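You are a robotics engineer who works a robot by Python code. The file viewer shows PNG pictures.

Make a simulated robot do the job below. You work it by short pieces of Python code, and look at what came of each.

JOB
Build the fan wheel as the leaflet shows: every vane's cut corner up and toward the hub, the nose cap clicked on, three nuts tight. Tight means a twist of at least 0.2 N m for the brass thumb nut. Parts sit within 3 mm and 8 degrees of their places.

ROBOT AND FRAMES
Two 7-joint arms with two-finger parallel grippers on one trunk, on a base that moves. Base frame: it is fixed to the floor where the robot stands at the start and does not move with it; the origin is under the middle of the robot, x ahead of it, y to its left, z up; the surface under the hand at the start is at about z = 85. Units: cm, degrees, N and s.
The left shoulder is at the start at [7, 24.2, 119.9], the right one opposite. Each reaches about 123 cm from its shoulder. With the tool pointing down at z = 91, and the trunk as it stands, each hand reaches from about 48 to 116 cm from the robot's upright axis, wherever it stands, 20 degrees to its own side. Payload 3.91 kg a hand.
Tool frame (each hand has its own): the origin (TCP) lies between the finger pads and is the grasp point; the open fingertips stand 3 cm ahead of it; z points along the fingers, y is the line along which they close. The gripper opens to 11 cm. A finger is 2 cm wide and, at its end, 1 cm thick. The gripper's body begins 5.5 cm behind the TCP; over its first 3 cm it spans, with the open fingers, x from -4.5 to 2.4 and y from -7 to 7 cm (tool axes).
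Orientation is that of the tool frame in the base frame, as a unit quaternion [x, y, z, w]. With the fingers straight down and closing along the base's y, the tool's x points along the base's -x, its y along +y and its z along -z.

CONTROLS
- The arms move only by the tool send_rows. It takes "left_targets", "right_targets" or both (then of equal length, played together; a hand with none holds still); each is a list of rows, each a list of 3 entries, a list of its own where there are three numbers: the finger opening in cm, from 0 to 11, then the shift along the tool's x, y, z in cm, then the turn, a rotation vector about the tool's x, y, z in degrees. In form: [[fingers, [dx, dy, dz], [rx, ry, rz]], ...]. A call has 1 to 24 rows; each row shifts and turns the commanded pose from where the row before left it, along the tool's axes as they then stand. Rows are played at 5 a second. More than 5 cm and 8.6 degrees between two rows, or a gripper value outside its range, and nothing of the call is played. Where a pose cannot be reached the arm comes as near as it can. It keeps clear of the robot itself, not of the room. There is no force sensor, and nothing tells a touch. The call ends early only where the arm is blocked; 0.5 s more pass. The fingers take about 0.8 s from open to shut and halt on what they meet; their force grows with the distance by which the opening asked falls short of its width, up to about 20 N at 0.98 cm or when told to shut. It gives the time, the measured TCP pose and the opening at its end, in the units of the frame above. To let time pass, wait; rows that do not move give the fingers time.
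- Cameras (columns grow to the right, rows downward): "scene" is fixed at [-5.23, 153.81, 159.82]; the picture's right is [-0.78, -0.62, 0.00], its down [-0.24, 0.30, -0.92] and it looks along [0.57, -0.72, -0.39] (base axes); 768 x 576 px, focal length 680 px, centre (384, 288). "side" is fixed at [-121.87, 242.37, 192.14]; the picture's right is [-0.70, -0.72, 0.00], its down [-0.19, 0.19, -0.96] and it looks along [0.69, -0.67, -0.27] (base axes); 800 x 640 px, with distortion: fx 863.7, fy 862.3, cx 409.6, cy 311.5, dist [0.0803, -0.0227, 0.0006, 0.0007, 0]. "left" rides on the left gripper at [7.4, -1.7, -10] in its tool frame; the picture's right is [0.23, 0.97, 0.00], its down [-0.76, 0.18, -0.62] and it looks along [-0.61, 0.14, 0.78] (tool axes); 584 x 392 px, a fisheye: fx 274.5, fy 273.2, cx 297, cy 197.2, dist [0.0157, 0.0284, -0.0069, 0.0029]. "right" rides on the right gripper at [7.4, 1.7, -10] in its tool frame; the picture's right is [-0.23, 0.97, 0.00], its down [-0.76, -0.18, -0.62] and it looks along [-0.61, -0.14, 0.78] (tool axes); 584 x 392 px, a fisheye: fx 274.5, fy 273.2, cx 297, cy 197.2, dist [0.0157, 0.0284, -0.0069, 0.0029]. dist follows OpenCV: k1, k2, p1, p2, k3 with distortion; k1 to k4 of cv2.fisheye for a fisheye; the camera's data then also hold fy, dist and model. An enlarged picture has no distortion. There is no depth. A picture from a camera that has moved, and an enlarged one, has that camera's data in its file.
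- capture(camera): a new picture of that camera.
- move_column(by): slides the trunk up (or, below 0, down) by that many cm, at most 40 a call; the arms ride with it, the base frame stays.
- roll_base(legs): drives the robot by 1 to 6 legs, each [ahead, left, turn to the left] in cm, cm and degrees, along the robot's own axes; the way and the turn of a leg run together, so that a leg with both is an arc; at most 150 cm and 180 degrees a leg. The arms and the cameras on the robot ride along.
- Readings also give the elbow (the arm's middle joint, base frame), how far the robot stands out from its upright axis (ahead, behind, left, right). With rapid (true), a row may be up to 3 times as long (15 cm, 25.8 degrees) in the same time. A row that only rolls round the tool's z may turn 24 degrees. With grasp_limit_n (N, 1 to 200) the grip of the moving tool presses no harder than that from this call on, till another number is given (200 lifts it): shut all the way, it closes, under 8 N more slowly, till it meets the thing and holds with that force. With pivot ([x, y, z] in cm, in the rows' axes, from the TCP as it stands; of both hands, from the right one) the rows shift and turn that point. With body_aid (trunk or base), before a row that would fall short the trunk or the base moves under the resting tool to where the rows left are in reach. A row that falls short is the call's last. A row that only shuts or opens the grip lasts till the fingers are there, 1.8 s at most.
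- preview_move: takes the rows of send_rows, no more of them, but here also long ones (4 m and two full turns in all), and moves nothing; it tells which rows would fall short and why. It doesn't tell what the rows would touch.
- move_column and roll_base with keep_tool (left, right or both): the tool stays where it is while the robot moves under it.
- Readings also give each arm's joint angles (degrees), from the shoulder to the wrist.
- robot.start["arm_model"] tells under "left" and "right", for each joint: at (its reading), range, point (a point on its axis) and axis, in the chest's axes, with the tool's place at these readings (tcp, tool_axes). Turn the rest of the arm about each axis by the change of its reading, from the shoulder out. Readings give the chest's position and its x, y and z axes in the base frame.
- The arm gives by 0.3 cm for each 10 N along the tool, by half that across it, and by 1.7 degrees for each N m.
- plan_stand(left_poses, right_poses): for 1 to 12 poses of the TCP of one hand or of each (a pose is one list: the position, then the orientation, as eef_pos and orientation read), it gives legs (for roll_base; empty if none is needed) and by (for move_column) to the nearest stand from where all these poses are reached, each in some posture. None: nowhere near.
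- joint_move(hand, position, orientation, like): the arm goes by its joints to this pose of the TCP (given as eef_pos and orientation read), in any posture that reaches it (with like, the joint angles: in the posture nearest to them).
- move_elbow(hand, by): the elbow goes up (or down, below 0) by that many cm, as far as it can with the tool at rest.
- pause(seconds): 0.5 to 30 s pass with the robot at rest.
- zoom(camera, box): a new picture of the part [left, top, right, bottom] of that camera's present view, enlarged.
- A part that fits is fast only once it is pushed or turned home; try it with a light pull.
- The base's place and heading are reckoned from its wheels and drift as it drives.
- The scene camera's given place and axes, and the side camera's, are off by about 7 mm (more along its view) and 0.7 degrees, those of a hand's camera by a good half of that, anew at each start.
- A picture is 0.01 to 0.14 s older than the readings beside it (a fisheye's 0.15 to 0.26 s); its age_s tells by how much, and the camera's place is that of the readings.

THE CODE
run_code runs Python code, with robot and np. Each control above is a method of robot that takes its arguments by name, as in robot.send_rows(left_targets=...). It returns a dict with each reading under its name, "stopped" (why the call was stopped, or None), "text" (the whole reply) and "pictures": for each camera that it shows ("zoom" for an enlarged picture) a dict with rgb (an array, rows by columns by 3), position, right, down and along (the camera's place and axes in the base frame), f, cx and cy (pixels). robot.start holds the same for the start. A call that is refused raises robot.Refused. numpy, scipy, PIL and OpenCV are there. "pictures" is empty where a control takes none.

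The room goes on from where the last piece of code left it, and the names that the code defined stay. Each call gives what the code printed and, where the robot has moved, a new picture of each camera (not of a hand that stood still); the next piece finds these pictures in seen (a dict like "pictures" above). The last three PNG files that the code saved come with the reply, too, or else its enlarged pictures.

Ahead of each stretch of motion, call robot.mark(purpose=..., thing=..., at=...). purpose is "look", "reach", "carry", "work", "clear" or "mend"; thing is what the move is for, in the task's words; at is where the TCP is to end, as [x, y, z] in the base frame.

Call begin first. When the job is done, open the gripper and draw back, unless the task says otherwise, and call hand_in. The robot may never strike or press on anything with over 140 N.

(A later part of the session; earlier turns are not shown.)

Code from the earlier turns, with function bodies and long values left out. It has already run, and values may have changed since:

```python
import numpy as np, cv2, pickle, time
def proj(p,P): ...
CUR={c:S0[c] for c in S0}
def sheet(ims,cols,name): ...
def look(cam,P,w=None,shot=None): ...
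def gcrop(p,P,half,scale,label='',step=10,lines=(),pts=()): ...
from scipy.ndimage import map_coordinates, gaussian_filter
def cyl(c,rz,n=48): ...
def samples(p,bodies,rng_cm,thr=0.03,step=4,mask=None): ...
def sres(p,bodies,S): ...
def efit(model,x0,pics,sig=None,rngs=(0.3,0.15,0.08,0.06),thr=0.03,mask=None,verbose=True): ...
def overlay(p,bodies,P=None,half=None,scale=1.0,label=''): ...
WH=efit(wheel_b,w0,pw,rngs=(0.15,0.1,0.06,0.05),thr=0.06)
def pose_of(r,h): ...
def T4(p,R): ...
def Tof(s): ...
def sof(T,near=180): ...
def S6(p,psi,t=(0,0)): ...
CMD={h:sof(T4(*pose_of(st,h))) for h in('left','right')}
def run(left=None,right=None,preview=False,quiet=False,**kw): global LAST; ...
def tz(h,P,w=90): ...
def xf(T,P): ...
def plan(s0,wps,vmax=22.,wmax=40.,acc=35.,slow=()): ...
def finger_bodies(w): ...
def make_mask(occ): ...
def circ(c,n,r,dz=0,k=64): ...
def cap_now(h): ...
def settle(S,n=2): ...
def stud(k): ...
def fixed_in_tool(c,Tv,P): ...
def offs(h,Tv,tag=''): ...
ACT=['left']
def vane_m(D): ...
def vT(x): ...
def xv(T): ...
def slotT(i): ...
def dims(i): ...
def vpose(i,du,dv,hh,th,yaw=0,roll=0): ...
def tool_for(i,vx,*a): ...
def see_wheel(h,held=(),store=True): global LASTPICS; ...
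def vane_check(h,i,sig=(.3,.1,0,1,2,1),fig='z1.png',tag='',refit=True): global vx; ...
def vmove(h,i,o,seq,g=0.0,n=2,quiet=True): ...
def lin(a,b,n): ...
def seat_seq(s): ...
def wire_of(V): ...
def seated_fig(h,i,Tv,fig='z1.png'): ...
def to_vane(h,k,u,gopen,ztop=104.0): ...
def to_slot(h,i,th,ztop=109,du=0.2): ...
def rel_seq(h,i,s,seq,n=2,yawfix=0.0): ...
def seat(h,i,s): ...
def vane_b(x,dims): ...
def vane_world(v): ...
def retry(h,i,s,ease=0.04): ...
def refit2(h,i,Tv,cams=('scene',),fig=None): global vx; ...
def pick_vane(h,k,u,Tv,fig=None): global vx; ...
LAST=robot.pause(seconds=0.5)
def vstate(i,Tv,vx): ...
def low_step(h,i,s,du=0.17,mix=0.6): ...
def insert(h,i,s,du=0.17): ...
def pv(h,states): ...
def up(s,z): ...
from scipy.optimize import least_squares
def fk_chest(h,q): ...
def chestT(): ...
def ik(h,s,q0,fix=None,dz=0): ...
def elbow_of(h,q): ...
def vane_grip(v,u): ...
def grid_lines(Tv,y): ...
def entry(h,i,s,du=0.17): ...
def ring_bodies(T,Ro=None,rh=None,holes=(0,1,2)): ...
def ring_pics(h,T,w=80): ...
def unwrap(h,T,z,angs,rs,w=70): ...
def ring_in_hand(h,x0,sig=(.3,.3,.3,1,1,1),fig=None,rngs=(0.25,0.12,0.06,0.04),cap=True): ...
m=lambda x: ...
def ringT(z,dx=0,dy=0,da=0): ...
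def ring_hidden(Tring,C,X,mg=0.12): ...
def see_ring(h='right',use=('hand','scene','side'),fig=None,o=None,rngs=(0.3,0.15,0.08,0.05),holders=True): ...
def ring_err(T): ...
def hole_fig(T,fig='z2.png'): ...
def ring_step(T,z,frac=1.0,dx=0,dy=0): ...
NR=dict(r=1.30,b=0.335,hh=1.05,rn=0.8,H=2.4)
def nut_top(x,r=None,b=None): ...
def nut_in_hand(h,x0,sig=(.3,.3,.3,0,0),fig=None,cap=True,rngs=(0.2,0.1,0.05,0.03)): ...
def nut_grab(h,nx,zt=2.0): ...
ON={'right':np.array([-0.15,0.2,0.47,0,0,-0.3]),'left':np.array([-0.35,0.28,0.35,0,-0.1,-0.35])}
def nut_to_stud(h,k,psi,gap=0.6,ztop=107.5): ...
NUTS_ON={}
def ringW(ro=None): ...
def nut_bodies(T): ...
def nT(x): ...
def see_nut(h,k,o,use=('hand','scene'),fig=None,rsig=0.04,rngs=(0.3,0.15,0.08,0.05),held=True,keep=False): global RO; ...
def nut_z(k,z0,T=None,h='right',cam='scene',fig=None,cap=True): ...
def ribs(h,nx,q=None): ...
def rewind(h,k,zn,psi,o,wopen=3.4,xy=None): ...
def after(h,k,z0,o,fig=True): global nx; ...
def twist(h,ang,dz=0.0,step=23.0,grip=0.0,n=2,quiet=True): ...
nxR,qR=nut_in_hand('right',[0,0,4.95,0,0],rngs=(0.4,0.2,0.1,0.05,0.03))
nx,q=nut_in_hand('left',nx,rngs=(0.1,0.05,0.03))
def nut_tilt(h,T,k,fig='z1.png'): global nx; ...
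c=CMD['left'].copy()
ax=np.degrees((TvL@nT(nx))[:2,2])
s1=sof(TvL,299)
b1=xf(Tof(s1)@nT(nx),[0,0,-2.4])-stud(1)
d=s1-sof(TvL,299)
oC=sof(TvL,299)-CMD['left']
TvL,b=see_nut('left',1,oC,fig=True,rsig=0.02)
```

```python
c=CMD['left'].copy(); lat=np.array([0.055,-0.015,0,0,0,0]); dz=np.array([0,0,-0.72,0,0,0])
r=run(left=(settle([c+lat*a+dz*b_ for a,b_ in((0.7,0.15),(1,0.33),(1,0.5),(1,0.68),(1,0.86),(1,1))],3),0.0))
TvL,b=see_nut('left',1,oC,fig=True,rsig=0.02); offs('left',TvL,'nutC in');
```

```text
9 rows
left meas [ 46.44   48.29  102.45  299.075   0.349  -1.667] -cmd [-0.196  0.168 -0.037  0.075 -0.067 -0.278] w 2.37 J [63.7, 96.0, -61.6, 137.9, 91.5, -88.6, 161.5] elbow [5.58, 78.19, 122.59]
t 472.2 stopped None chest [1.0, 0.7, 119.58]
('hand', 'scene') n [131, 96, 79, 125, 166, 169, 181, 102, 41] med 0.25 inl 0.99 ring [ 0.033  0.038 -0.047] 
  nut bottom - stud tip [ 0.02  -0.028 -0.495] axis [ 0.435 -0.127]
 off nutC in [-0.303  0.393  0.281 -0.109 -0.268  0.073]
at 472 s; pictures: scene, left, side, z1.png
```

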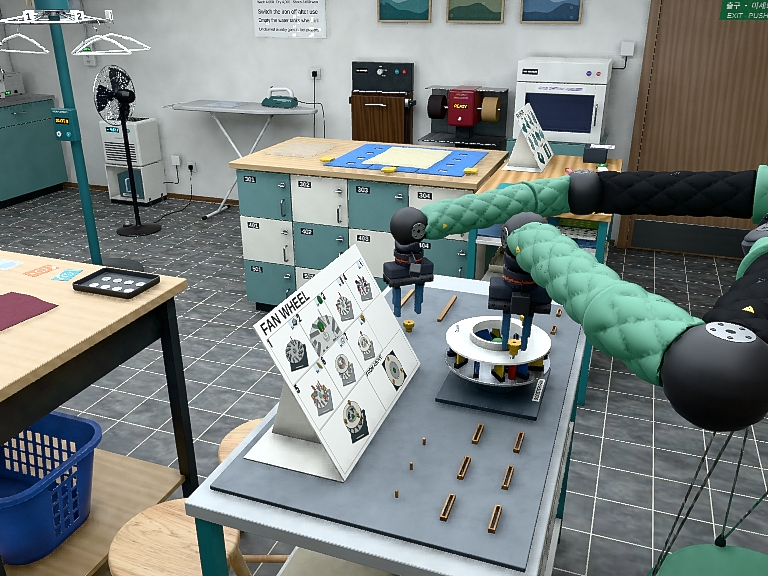

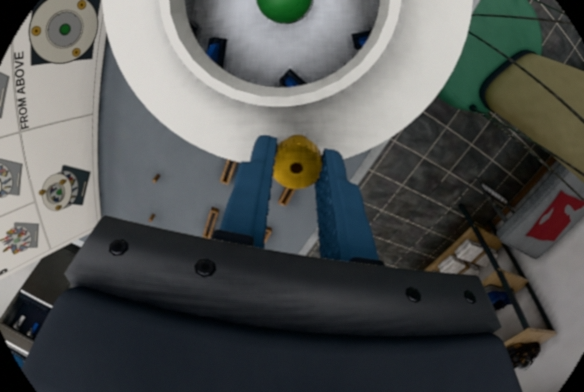

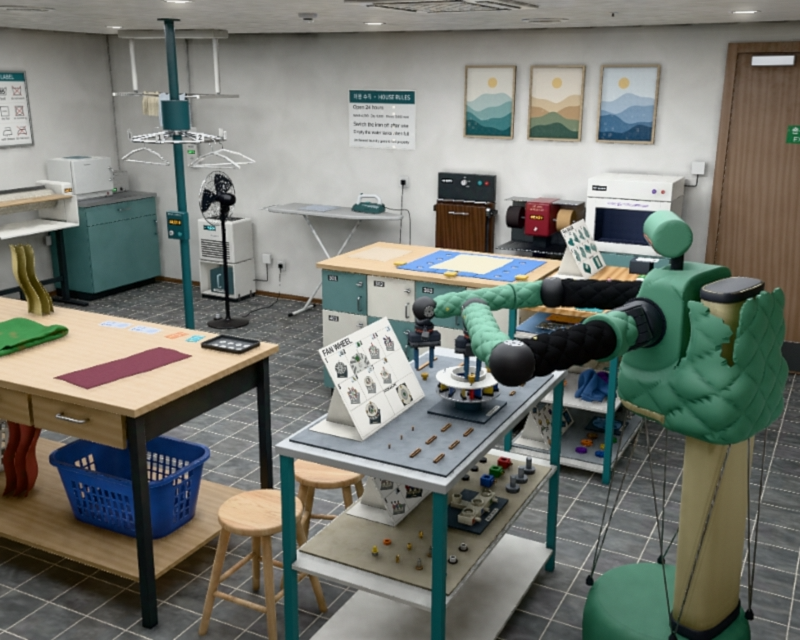

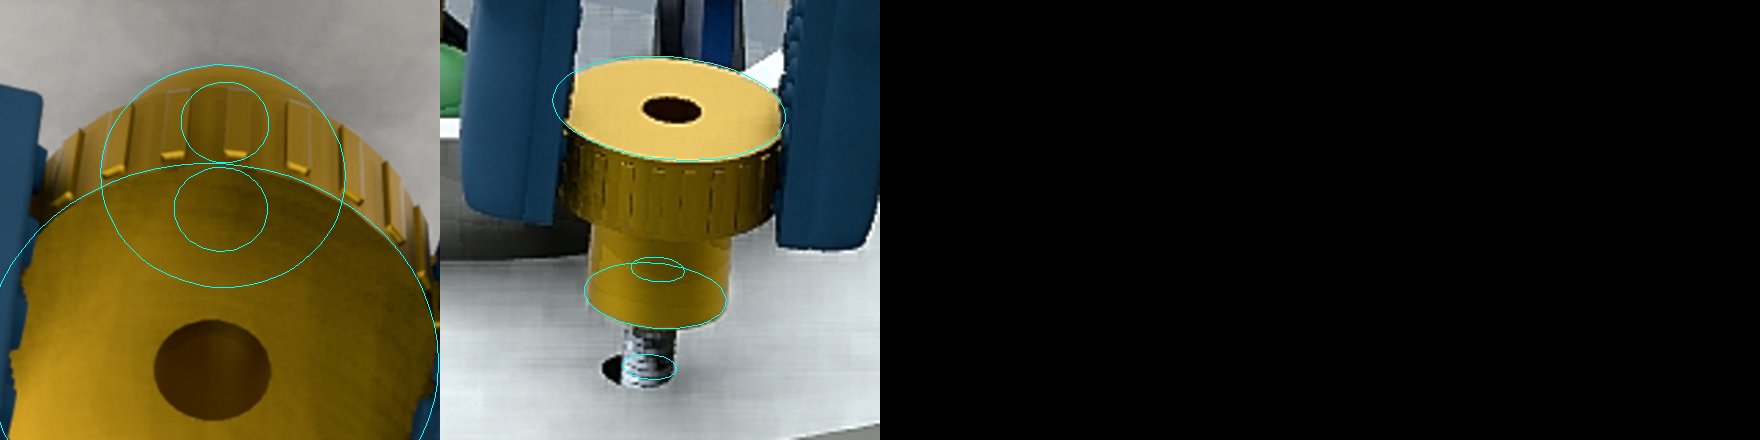

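```python
c=CMD['left'].copy(); d=np.array([0.06,0.005,-0.57-0.22,0,0.35-c[4],-0.15-c[5]])
r=run(left=(settle([c+d*k for k in(0.2,0.42,0.64,0.82,0.93,1)],2),0.0))
oC=np.array([-0.3,0.41,0.32,0,-0.33,0.12])
zC,ph=after('left',1,100.24,oC)
```

```text
8 rows
left meas [ 46.52   48.31  101.94  298.976   0.122  -0.47 ] -cmd [-0.176  0.183  0.243 -0.024 -0.228 -0.32 ] w 2.35 J [63.2, 95.7, -61.8, 137.3, 91.9, -88.6, 161.2] elbow [5.74, 78.4, 122.2]
t 473.9 stopped None chest [0.98, 0.62, 119.58]
n [102] med|r| 0.17 inl 0.93
 nut in hand [-0.018  0.003  2.006  0.     0.   ]
 nut top z 100.237 side 0.027  gap to ring 0.404  n 75
 knurl phase in hand 7.2 (amp 10.7 dz 0.13)
 w 2.35 z offset 0.5459369890718477 yaw lag -0.023998754631918473
at 474 s; pictures: scene, left, side, z1.png
```

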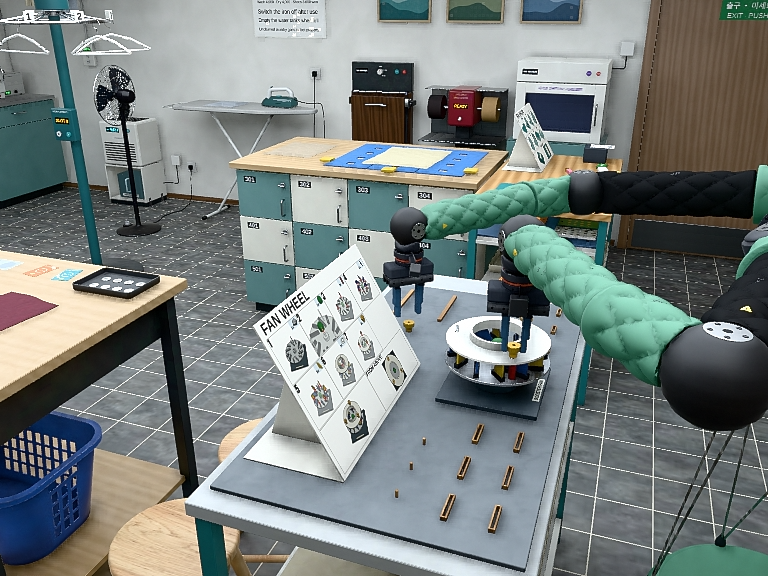

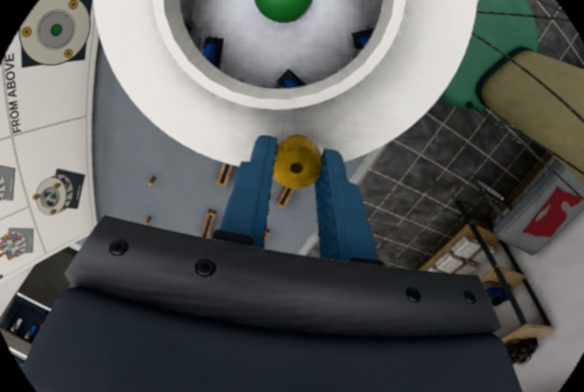

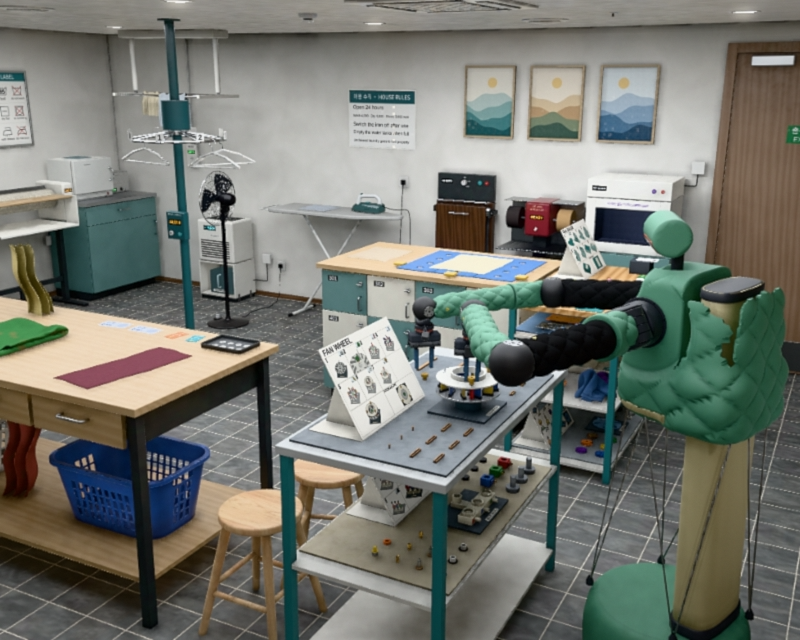

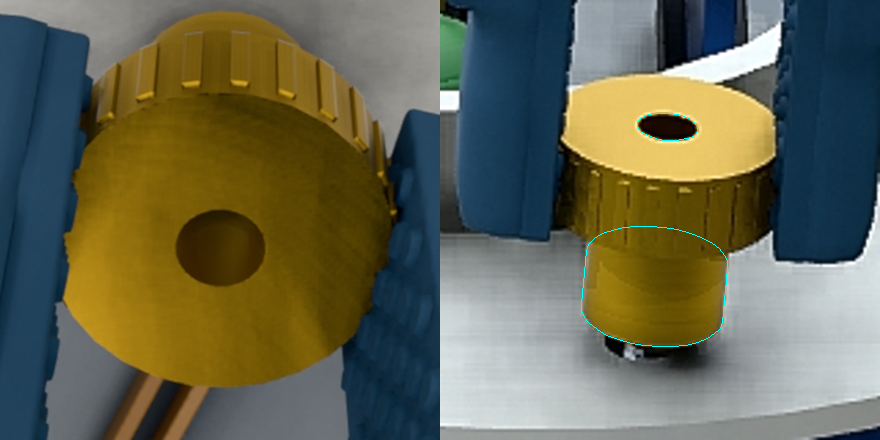

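```python
r=twist('left',324,0.0,quiet=False); assert not r['stopped']
zC,ph=after('left',1,zC-0.09,oC)
```

```text
18 rows
left meas [ 46.36   48.32  101.88  -24.958  -0.05   -0.224] -cmd [-0.336  0.193  0.183  0.042 -0.4   -0.074] w 2.35 J [64.5, 95.5, -63.1, 137.2, 92.0, -88.9, -162.7] elbow [5.98, 78.44, 122.25]
t 477.7 stopped None chest [0.98, 0.69, 119.56]
n [78] med|r| 1.09 inl 0.65
 nut in hand [ 0.476 -0.083  1.192  0.     0.   ]
 nut top z 100.111 side 0.070  gap to ring 0.279  n 18
 knurl phase in hand 3.8 (amp 4.3 dz 0.17)
 w 2.35 z offset -0.3937079634261522 yaw lag 0.04185639614473402
at 478 s; pictures: scene, left, side, z1.png
```

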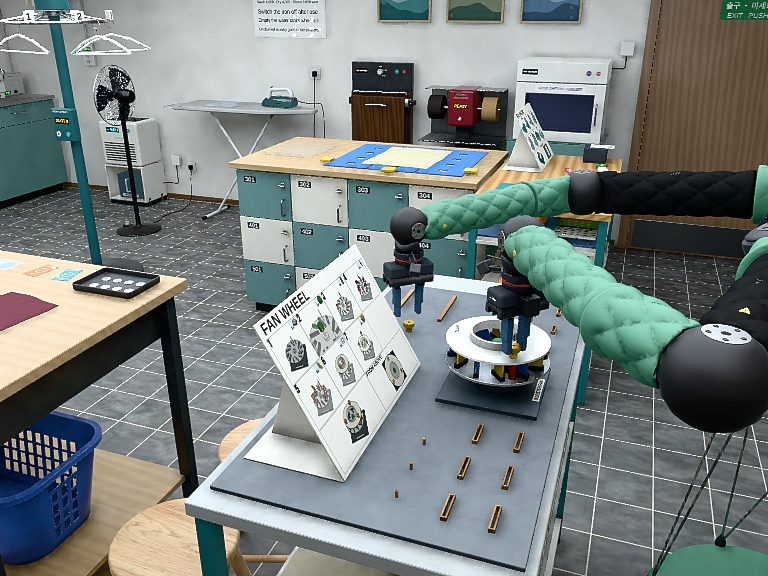

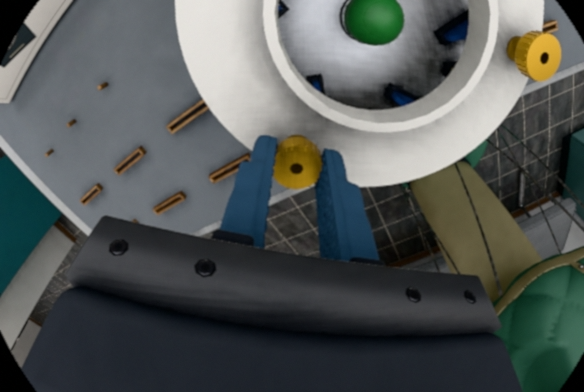

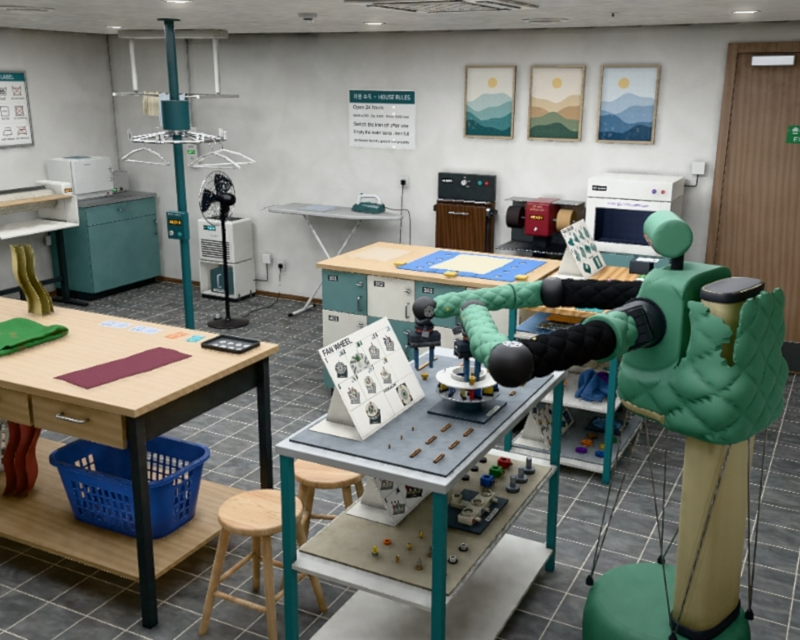

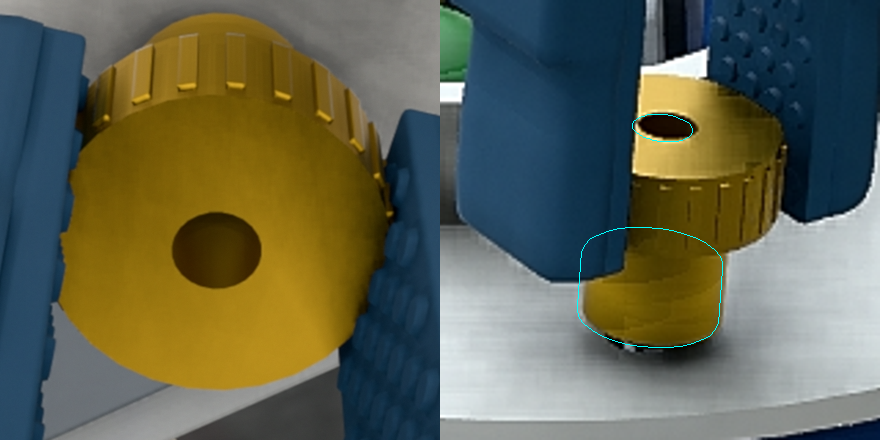

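```python
def nut_top(x,r=None,b=None):
    T=vT(np.r_[x[:5],0]); return [(xf(T,cyl([0,0],[(r or NR['r'],0)],64)),'any'),(xf(T,cyl([0,0],[(b or NR['b'],0)],32)),'dark')]
def nut_in_hand(h,x0,sig=(.3,.3,.3,0,0),fig=None,cap=True,rngs=(0.06,0.04,0.03)):
    if cap: cap_now(h)
    x0=np.array(x0,float); q=tz(h,x0[:3]+[0,0,0.6],84); mk=make_mask(finger_bodies(LAST[h+'_grip_width']))
    x=efit(lambda y:nut_top(y)[1:],x0,[q],sig=[.3,.3,0,0,0],rngs=(0.3,0.15,0.06),thr=0.02,verbose=False)
    mk2=lambda p,X,m:(abs(X[1]-x[1])>0.85 and X[2]<3.2 and LAST[h+'_grip_width']<3.6) or mk(p,X,m)
    x=efit(nut_top,x,[q],sig=sig,rngs=(0.06,0.04,0.03),mask=mk2,thr=0.01); print(' nut in hand',x)
    if fig: sheet([overlay(q,nut_top(x),scale=0.9)],1,fig)
    return x,q
zC,ph=after('left',1,100.14,oC)
```

```text
n [165] med|r| 0.28 inl 0.98
 nut in hand [-0.033  0.01   2.002  0.     0.   ]
 nut top z 100.142 side 0.059  gap to ring 0.309  n 40
 knurl phase in hand 7.2 (amp 16.3 dz 0.14)
 w 2.35 z offset 0.44692213006521797 yaw lag 0.04185639614473402
at 478 s; pictures: z1.png
```

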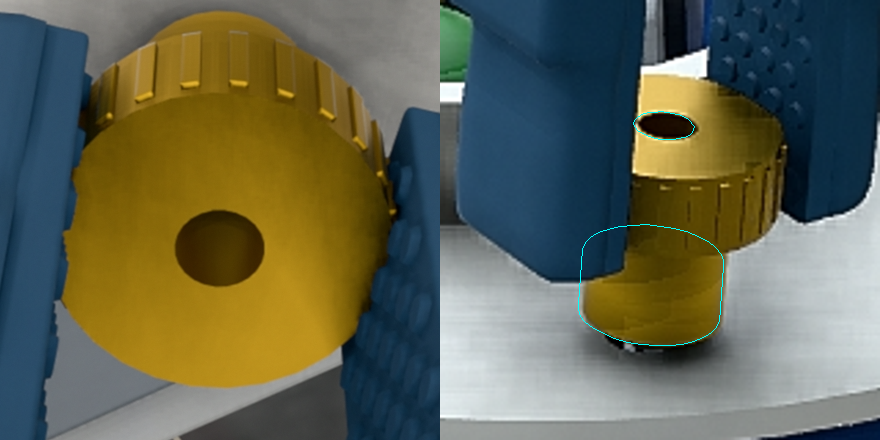

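```python
for i in range(3):
    r=rewind('left',1,zC,290,oC); assert not r['stopped']
    r=twist('left',315,-0.08); assert not r['stopped']
    z_=zC; zC,ph=after('left',1,zC-0.0875,oC)
    if not 0.05<z_-zC<0.13: print('CHECK'); break
```

```text
n [173] med|r| 0.27 inl 0.97
 nut in hand [-0.077  0.011  2.012  0.     0.   ]
 nut top z 100.048 side 0.054  gap to ring 0.215  n 38
 knurl phase in hand 7.5 (amp 15.5 dz 0.14)
 w 2.33 z offset 0.3181684173696624 yaw lag 0.04185639614473402
n [166] med|r| 0.30 inl 0.99
 nut in hand [-0.004  0.018  2.045  0.     0.   ]
 nut top z 99.976 side 0.048  gap to ring 0.143  n 42
 knurl phase in hand 7.3 (amp 14.8 dz 0.14)
 w 2.38 z offset 0.37317272719845107 yaw lag -0.1819012253450758
n [165] med|r| 0.29 inl 0.93
 nut in hand [-0.034  0.009  2.032  0.     0.   ]
 nut top z 99.904 side 0.045  gap to ring 0.071  n 42
 knurl phase in hand 7.4 (amp 14.2 dz 0.14)
 w 2.35 z offset 0.3597522200111314 yaw lag -0.07004670042242722
at 502 s; pictures: scene, side, z1.png
```

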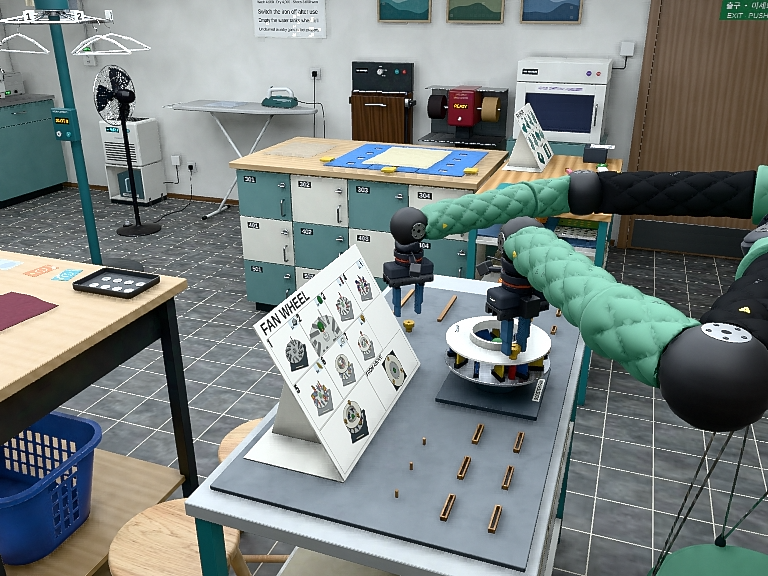

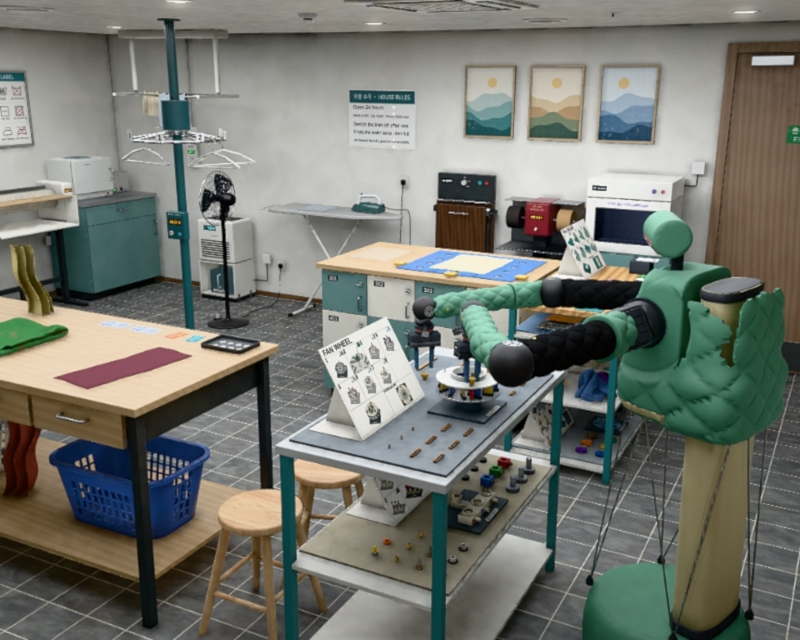

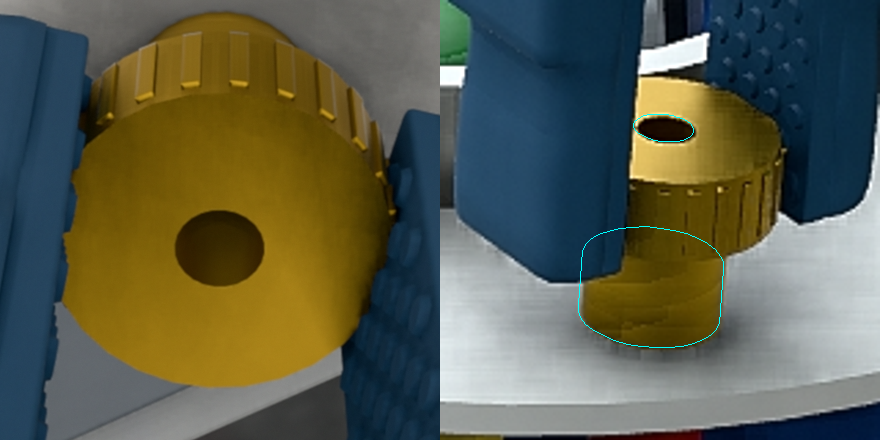

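```python
r=rewind('left',1,zC,290,oC); assert not r['stopped']
r=twist('left',197,-0.05); zC,ph=after('left',1,99.85,oC)
```

```text
n [176] med|r| 0.23 inl 1.00
 nut in hand [-0.062  0.009  2.03   0.     0.   ]
 nut top z 99.877 side 0.006  gap to ring 0.044  n 69
 knurl phase in hand 6.3 (amp 6.2 dz 0.12)
 w 2.36 z offset 0.37314922765207825 yaw lag 0.16202155992132816
at 509 s; pictures: scene, left, side, z1.png
```

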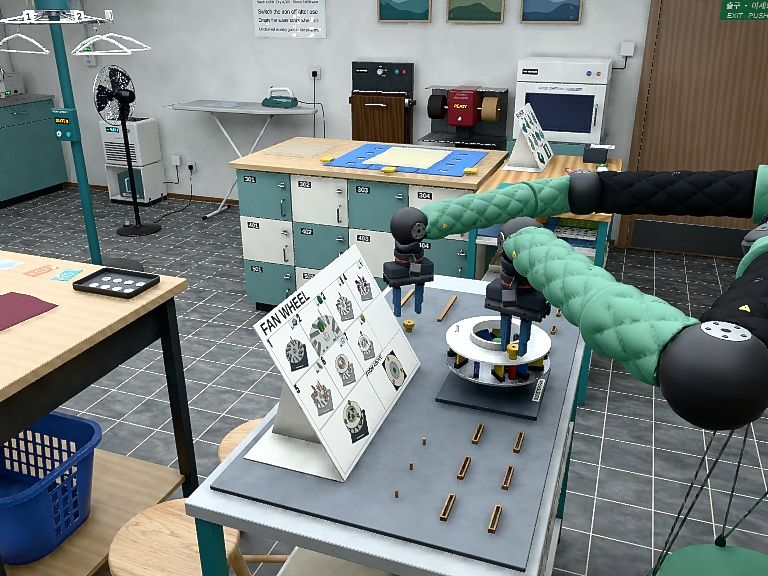

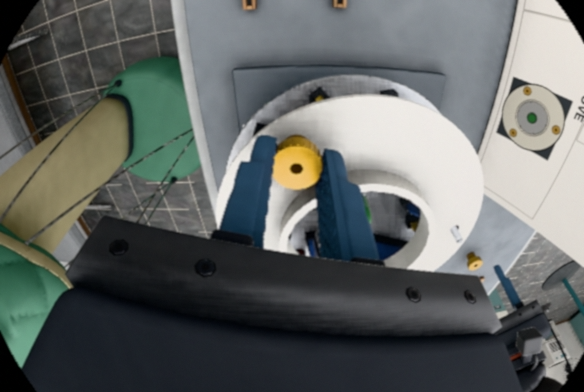

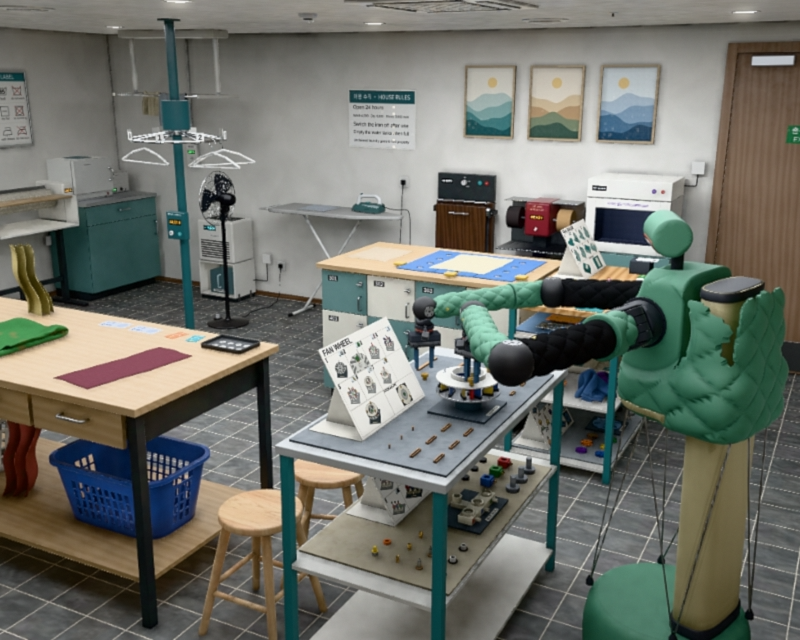

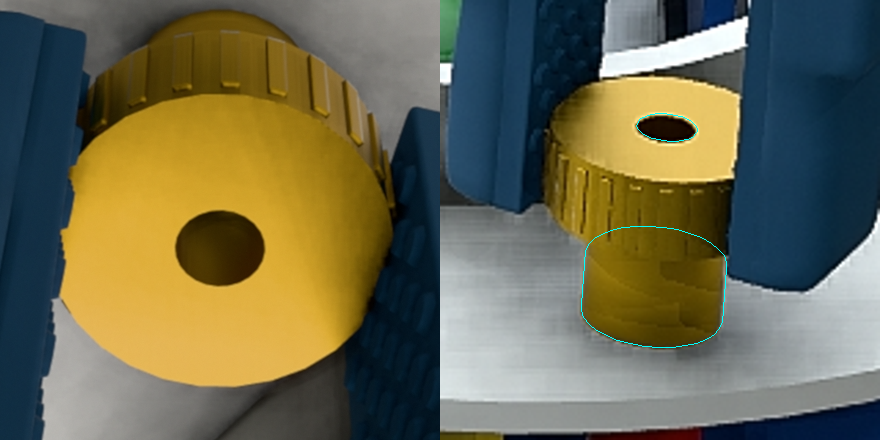

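```python
r=twist('left',20,0,step=8); zC,ph=after('left',1,99.86,oC)
```

```text
n [170] med|r| 0.25 inl 0.96
 nut in hand [-0.142  0.017  2.049  0.     0.   ]
 nut top z 99.886 side -0.009  gap to ring 0.054  n 38
 knurl phase in hand 5.8 (amp 6.7 dz 0.06)
 w 2.53 z offset 0.40227840887578736 yaw lag 0.16684227113390193
at 510 s; pictures: scene, left, side, z1.png
```

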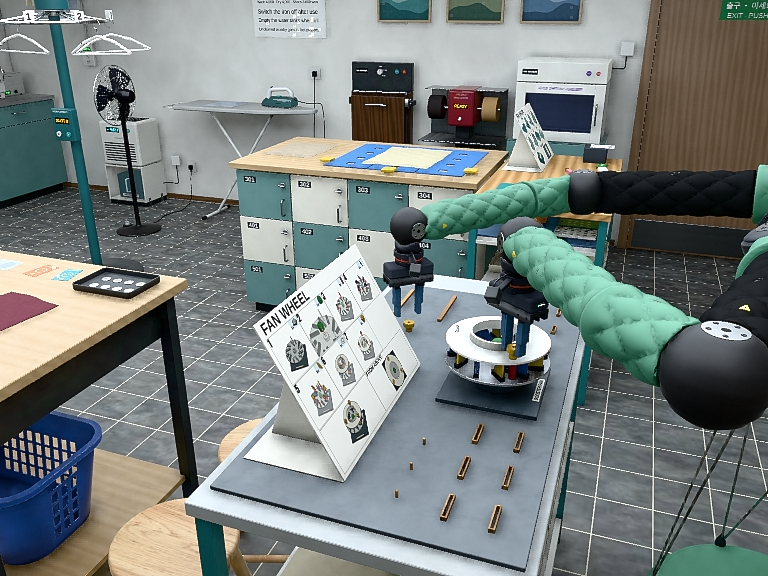

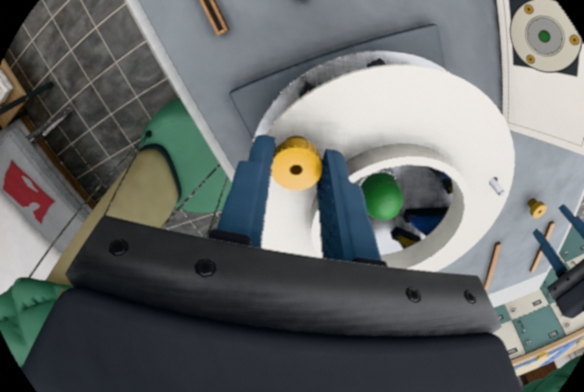

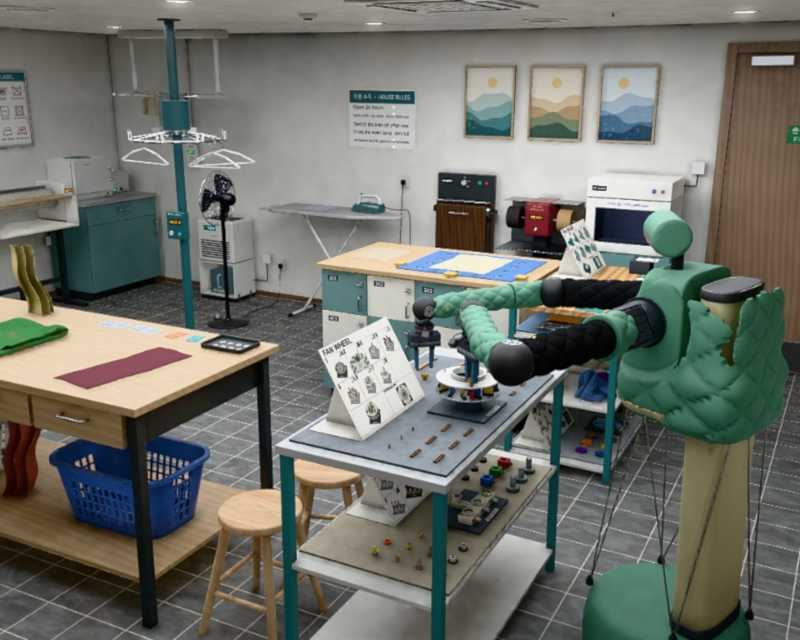

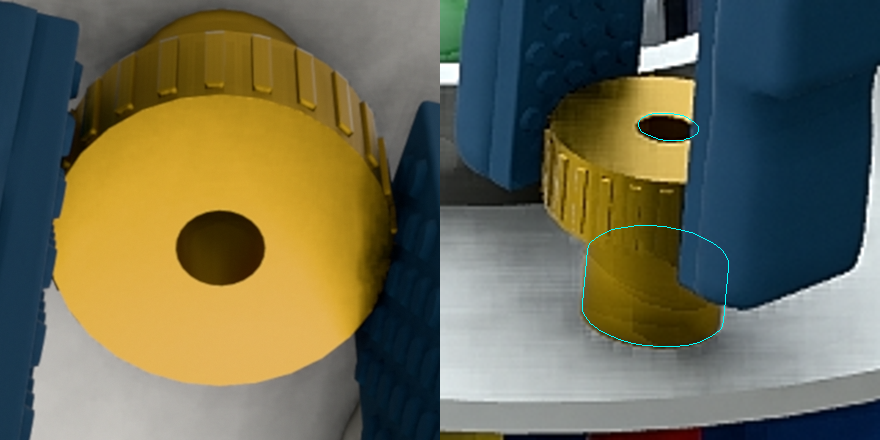

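```python
CUR['scene']=robot.capture(camera='scene')['pictures']['scene']; CUR['side']=robot.capture(camera='side')['pictures']['side']
q=look('scene',np.r_[WH[:2],97.5]); W=ringW()
def rim_z(q,a0,a1):
    A=np.radians(np.arange(a0,a1,1.0)); out=[]
    G=gaussian_filter(q['rgb'].astype(float).mean(2),0.7); zs=np.arange(-0.6,0.3,0.005)
    for a in A:
        P=W[:3,3]+np.c_[np.full(len(zs),10.4*np.cos(a)),np.full(len(zs),10.4*np.sin(a)),zs]; uv=proj(q,P); out.append(map_coordinates(G,[uv[:,1],uv[:,0]],order=1))
    v=np.median(out,0); g=np.gradient(v); i1=np.argmax(np.abs(g)*(zs>-0.2)); i2=np.argmax(np.abs(g)*(zs<-0.22))
    return W[2,3]+zs[i1],W[2,3]+zs[i2]
for a0,a1 in((95,115),(115,135),(135,155),(60,80),(20,40)): print(a0,a1,np.round(rim_z(q,a0,a1),3))
T=Tof(CMD['left']+oC); T[:3,3]=np.r_[stud(1)[:2],99.87]-T[:3,:3]@nx[:3]
qs=look('scene',stud(1)); qd=look('side',stud(1)); ims=[]
for p,hf,sc in((qs,70,4),(qd,40,7)):
    ims.append(gcrop(p,stud(1)-[0,0,.6],hf,sc,lines=[circ([*stud(1)[:2],97.44],[0,0,1],0.8),circ([*stud(1)[:2],99.84],[0,0,1],1.3),circ([*stud(1)[:2],99.84],[0,0,1],.338)]))
sheet(ims,2,'z1.png')
```

```text
95 115 [97.487 97.102]
115 135 [97.492 97.077]
135 155 [97.487 97.072]
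60 80 [97.487 97.087]
20 40 [97.452 97.207]
at 510 s; pictures: z1.png
```

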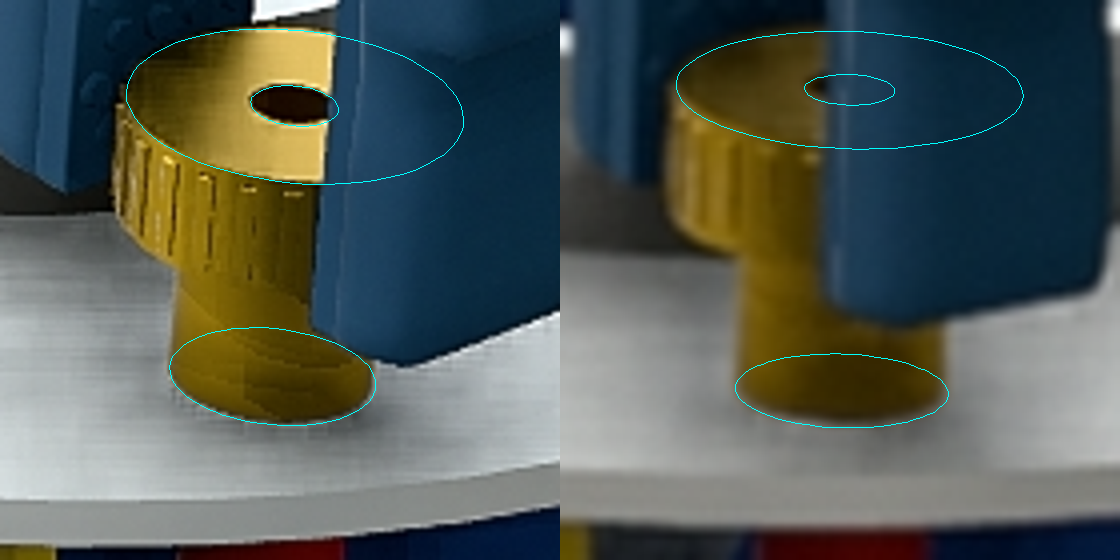

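```python
def yaw_now(h,k,o):
    T,_=see_nut(h,k,o,use=('hand',),rsig=0.02,rngs=(0.25,0.12,0.06,0.04)); y=sof(T,CMD[h][3])[3]-CMD[h][3]
    print('  vision yaw - cmd %.3f'%y,'reading %.3f'%(sof(T4(*pose_of(LAST,h)),CMD[h][3])[3]-CMD[h][3]),'J7',LAST[h+'_joint angles'][6]); return y
y0=yaw_now('left',1,oC)
r=twist('left',28,0,step=8); zC,ph=after('left',1,99.88,oC); y1=yaw_now('left',1,oC)
robot.mark(purpose='clear',thing='brass thumb nut',at=list(CMD['left'][:3]))
c=CMD['left'].copy(); r=run(left=([c,c,c],3.0),quiet=True); y2=yaw_now('left',1,oC)
print('spring-back',y1-y2,'-> N m',(y1-y2)/1.7)
```

```text
('hand',) n [187, 53, 175, 92, 92, 59, 0, 83] med 0.31 inl 1.00 ring [ 0.125  0.054 -0.162] 
  nut bottom - stud tip [ 0.091 -0.036 -1.264] axis [0.687 0.064]
  vision yaw - cmd 0.051 reading 0.167 J7 -64.7
n [173] med|r| 0.24 inl 0.98
 nut in hand [-0.165  0.017  2.011  0.     0.   ]
 nut top z 99.888 side 0.014  gap to ring 0.056  n 29
 knurl phase in hand 2.9 (amp 7.8 dz 0.13)
 w 2.42 z offset 0.36547446614551404 yaw lag 0.17800776345458758
('hand',) n [111, 92, 7, 230, 129, 92, 195, 234, 55, 87] med 0.29 inl 1.00 ring [ 0.05  -0.009 -0.132] 
  nut bottom - stud tip [ 0.054 -0.084 -1.496] axis [-0.103  0.168]
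  vision yaw - cmd 0.337 reading 0.178 J7 -92.6
('hand',) n [119, 88, 29, 237, 132, 92, 199, 234, 82, 87] med 0.32 inl 0.99 ring [ 0.055 -0.009 -0.131] 
  nut bottom - stud tip [-0.015 -0.091 -1.471] axis [-0.106  0.163]
  vision yaw - cmd 0.192 reading 0.178 J7 -92.6
spring-back 0.14497576016850644 -> N m 0.08527985892265084
at 512 s; pictures: scene, left, side, z1.png
```

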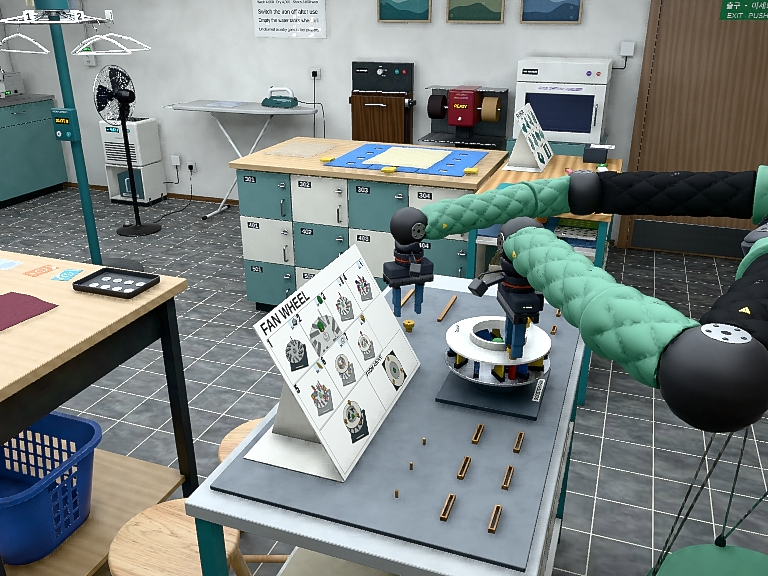

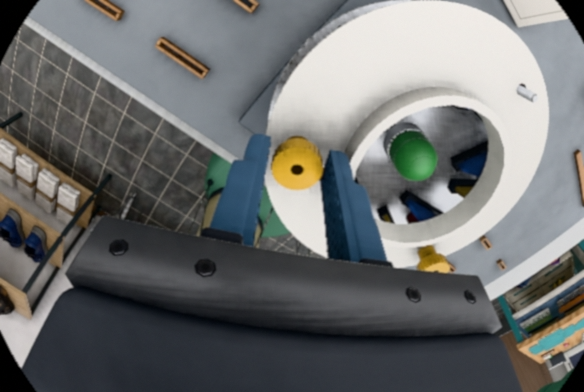

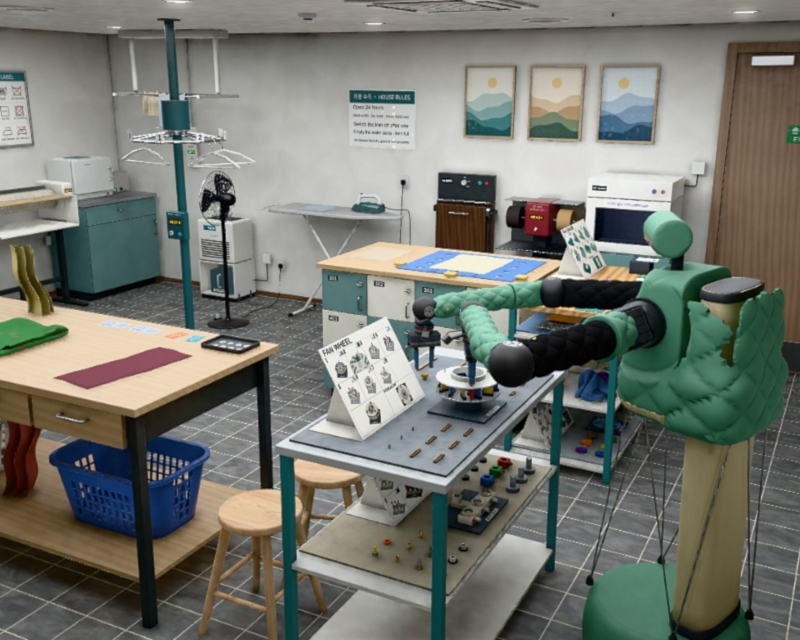

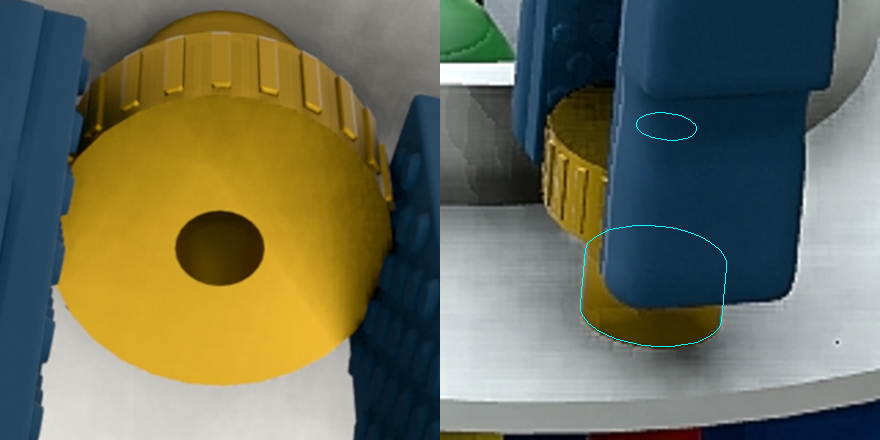

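```python
NUTS_ON[1]=99.88
nxR,_=nut_in_hand('right',nxR)
c=CMD['left'].copy(); a=c.copy(); a[2]=109; tgL=S6([48,67,119],45)
SL=plan(c,[(a,4.5),(tgL,0)],slow=[(0,1.5,6)]); k0=next(i for i,s_ in enumerate(SL) if s_[2]>103.5)+1; gL=[3.0]*k0+[8.0]*(len(SL)-k0)
c=CMD['right'].copy(); d=Tof(c)[:3,:3]@np.array([nxR[0]*0.85,nxR[1]*0.85,0]); t=c+[d[0],d[1],-(nxR[2]-1.98),0,0,0]; a=t.copy(); a[2]=c[2]-0.4*(c[2]-t[2])
Sd=plan(c,[(a,1.0),(t,0)],vmax=8,acc=20); SR=[c]*(len(SL)-len(Sd))+Sd+[t,t]; gR=[4.2]*(len(SR)-1)+[0.0]
r=run(left=(SL,gL),right=(SR,gR),preview=True); assert 'every row' in r['text']
robot.mark(purpose='reach',thing='brass thumb nut',at=list(t[:3]))
ACT[0]=None; r=run(left=(SL,gL),right=(SR,gR),grasp_limit_n=20)
nx,_=nut_in_hand('right',[0,0,2.0,0,0],fig='z1.png')
ACT[0]='right'; ON['right']=np.array([-0.2,0.2,0.47,0,-0.1,-0.45])
tg,S=nut_to_stud('right',0,247); r=run(right=(S,0.0),preview=True)
for s_ in S[::2]: print(s_[:4].round(1))
```

```text
n [259] med|r| 0.18 inl 0.99
 nut in hand [ 0.156 -0.293  5.158  0.     0.   ]
13 rows: every row is in reach
13 rows
left meas [ 47.67   67.4   118.91   45.178  -0.062  -0.15 ] -cmd [-0.33   0.4   -0.09   0.178 -0.062 -0.15 ] w 7.95 J [72.8, 101.6, -53.3, 116.8, 102.0, -105.4, -116.9] elbow [0.1, 77.84, 123.97]
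right meas [ 82.47   32.61   90.01  149.62    0.171   0.191] -cmd [ 0.25   0.109  0.163 -0.35   0.071 -0.009] w 2.44 J [83.0, -7.9, -91.0, 60.0, -96.0, 85.9, -81.5] elbow [59.67, -13.32, 113.13]
t 515.4 stopped None chest [0.78, 0.88, 119.77]
n [183] med|r| 0.17 inl 0.99
 nut in hand [ 0.05  -0.005  1.813  0.     0.   ]
25 rows: every row is in reach
[ 82.2  32.5  90.4 150. ]
[ 82.2  32.5  92.4 150. ]
[ 82.2  32.5  98.6 150.2]
[ 80.3  33.7 106.3 158.9]
[ 76.9  35.7 107.5 174.3]
[ 73.5  37.8 107.5 189.6]
[ 70.2  39.8 107.5 205. ]
[ 66.8  41.9 107.5 220.4]
[ 63.4  43.9 107.5 235.8]
[ 61.1  45.3 105.8 246.5]
[ 61.   45.4 103.8 247. ]
[ 61.   45.4 103.2 247. ]
[ 61.   45.4 103.2 247. ]
at 515 s; pictures: scene, right, left, side, z1.png
```

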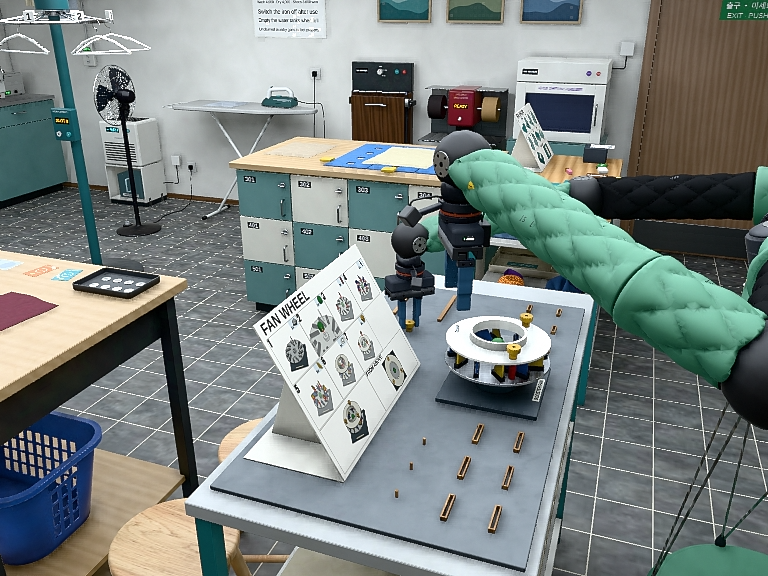

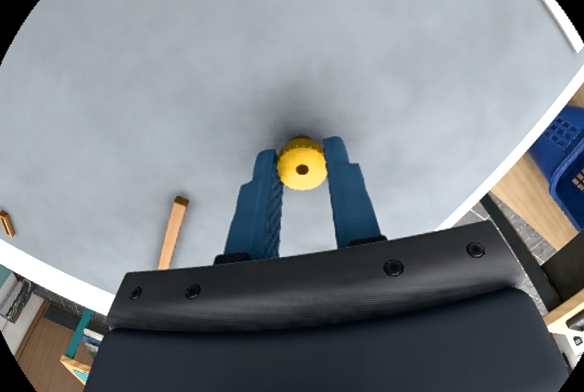

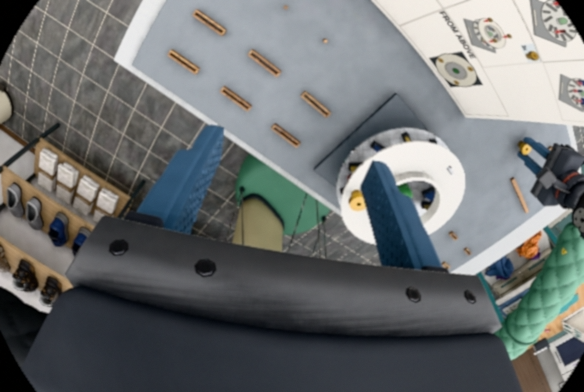

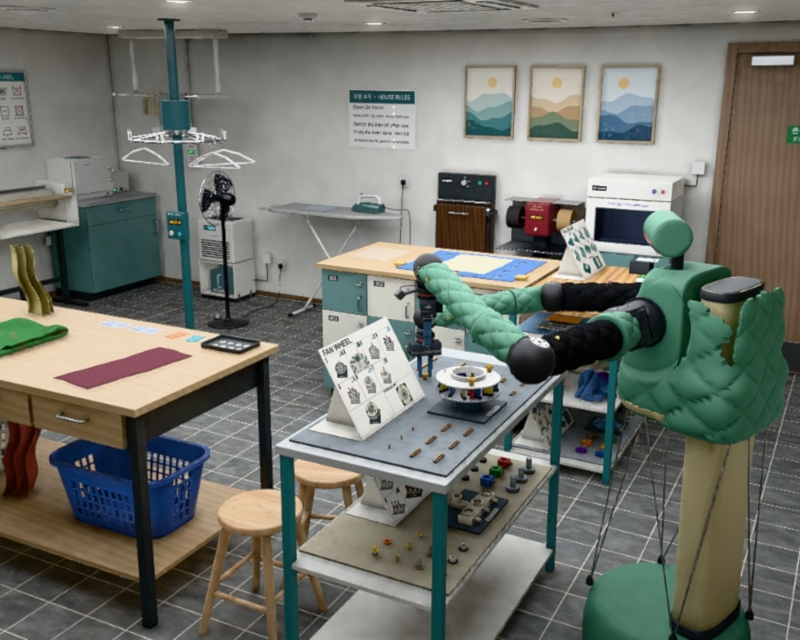

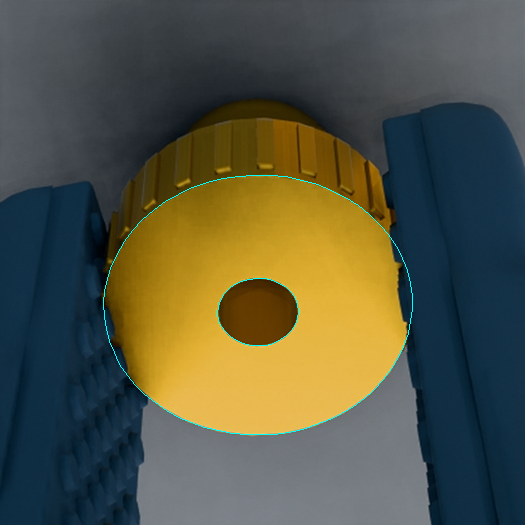

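```python
robot.mark(purpose='carry',thing='brass thumb nut',at=list(tg[:3]-[0,0,1.7]))
r=run(right=(S,0.0)); print([(k_,v) for k_,v in r.items() if 'allow' in k_])
nx,q=nut_in_hand('right',nx)
TvR,b=see_nut('right',0,ON['right'],fig='all',rsig=0.03); offs('right',TvR,'nutA');
b=nut_tilt('right',TvR,0,fig='z2.png')
```

```text
25 rows
right meas [ 61.18   45.35  103.43  246.744   0.479   0.315] -cmd [ 0.2   -0.04   0.187 -0.256  0.379 -0.135] w 2.44 J [89.7, -16.3, -86.0, 75.1, -91.4, 93.0, -155.4] elbow [57.88, -5.48, 119.7]
t 520.9 stopped None chest [0.82, 0.98, 119.96]
[("right joints allow a turn about the tool's z of", [330.0, -10.0])]
n [178] med|r| 0.19 inl 0.92
 nut in hand [ 0.048 -0.006  1.817  0.     0.   ]
('hand', 'scene') n [151, 78, 127, 207, 241, 158, 154, 33, 38, 30] med 0.26 inl 0.98 ring [ 0.015 -0.021  0.012] 
  nut bottom - stud tip [0.217 0.074 0.616] axis [ 0.541 -0.435]
 off nutA [0.056 0.24  0.49  0.065 0.335 0.091]
 nut [ 0.039 -0.011  1.839 -0.299 -0.277] [[94, 64, 43], [15, 0, 32]] bottom-tip [0.218 0.095 0.594] axis [ 0.708 -0.807]
at 521 s; pictures: scene, right, side, z1.png, z2.png
```

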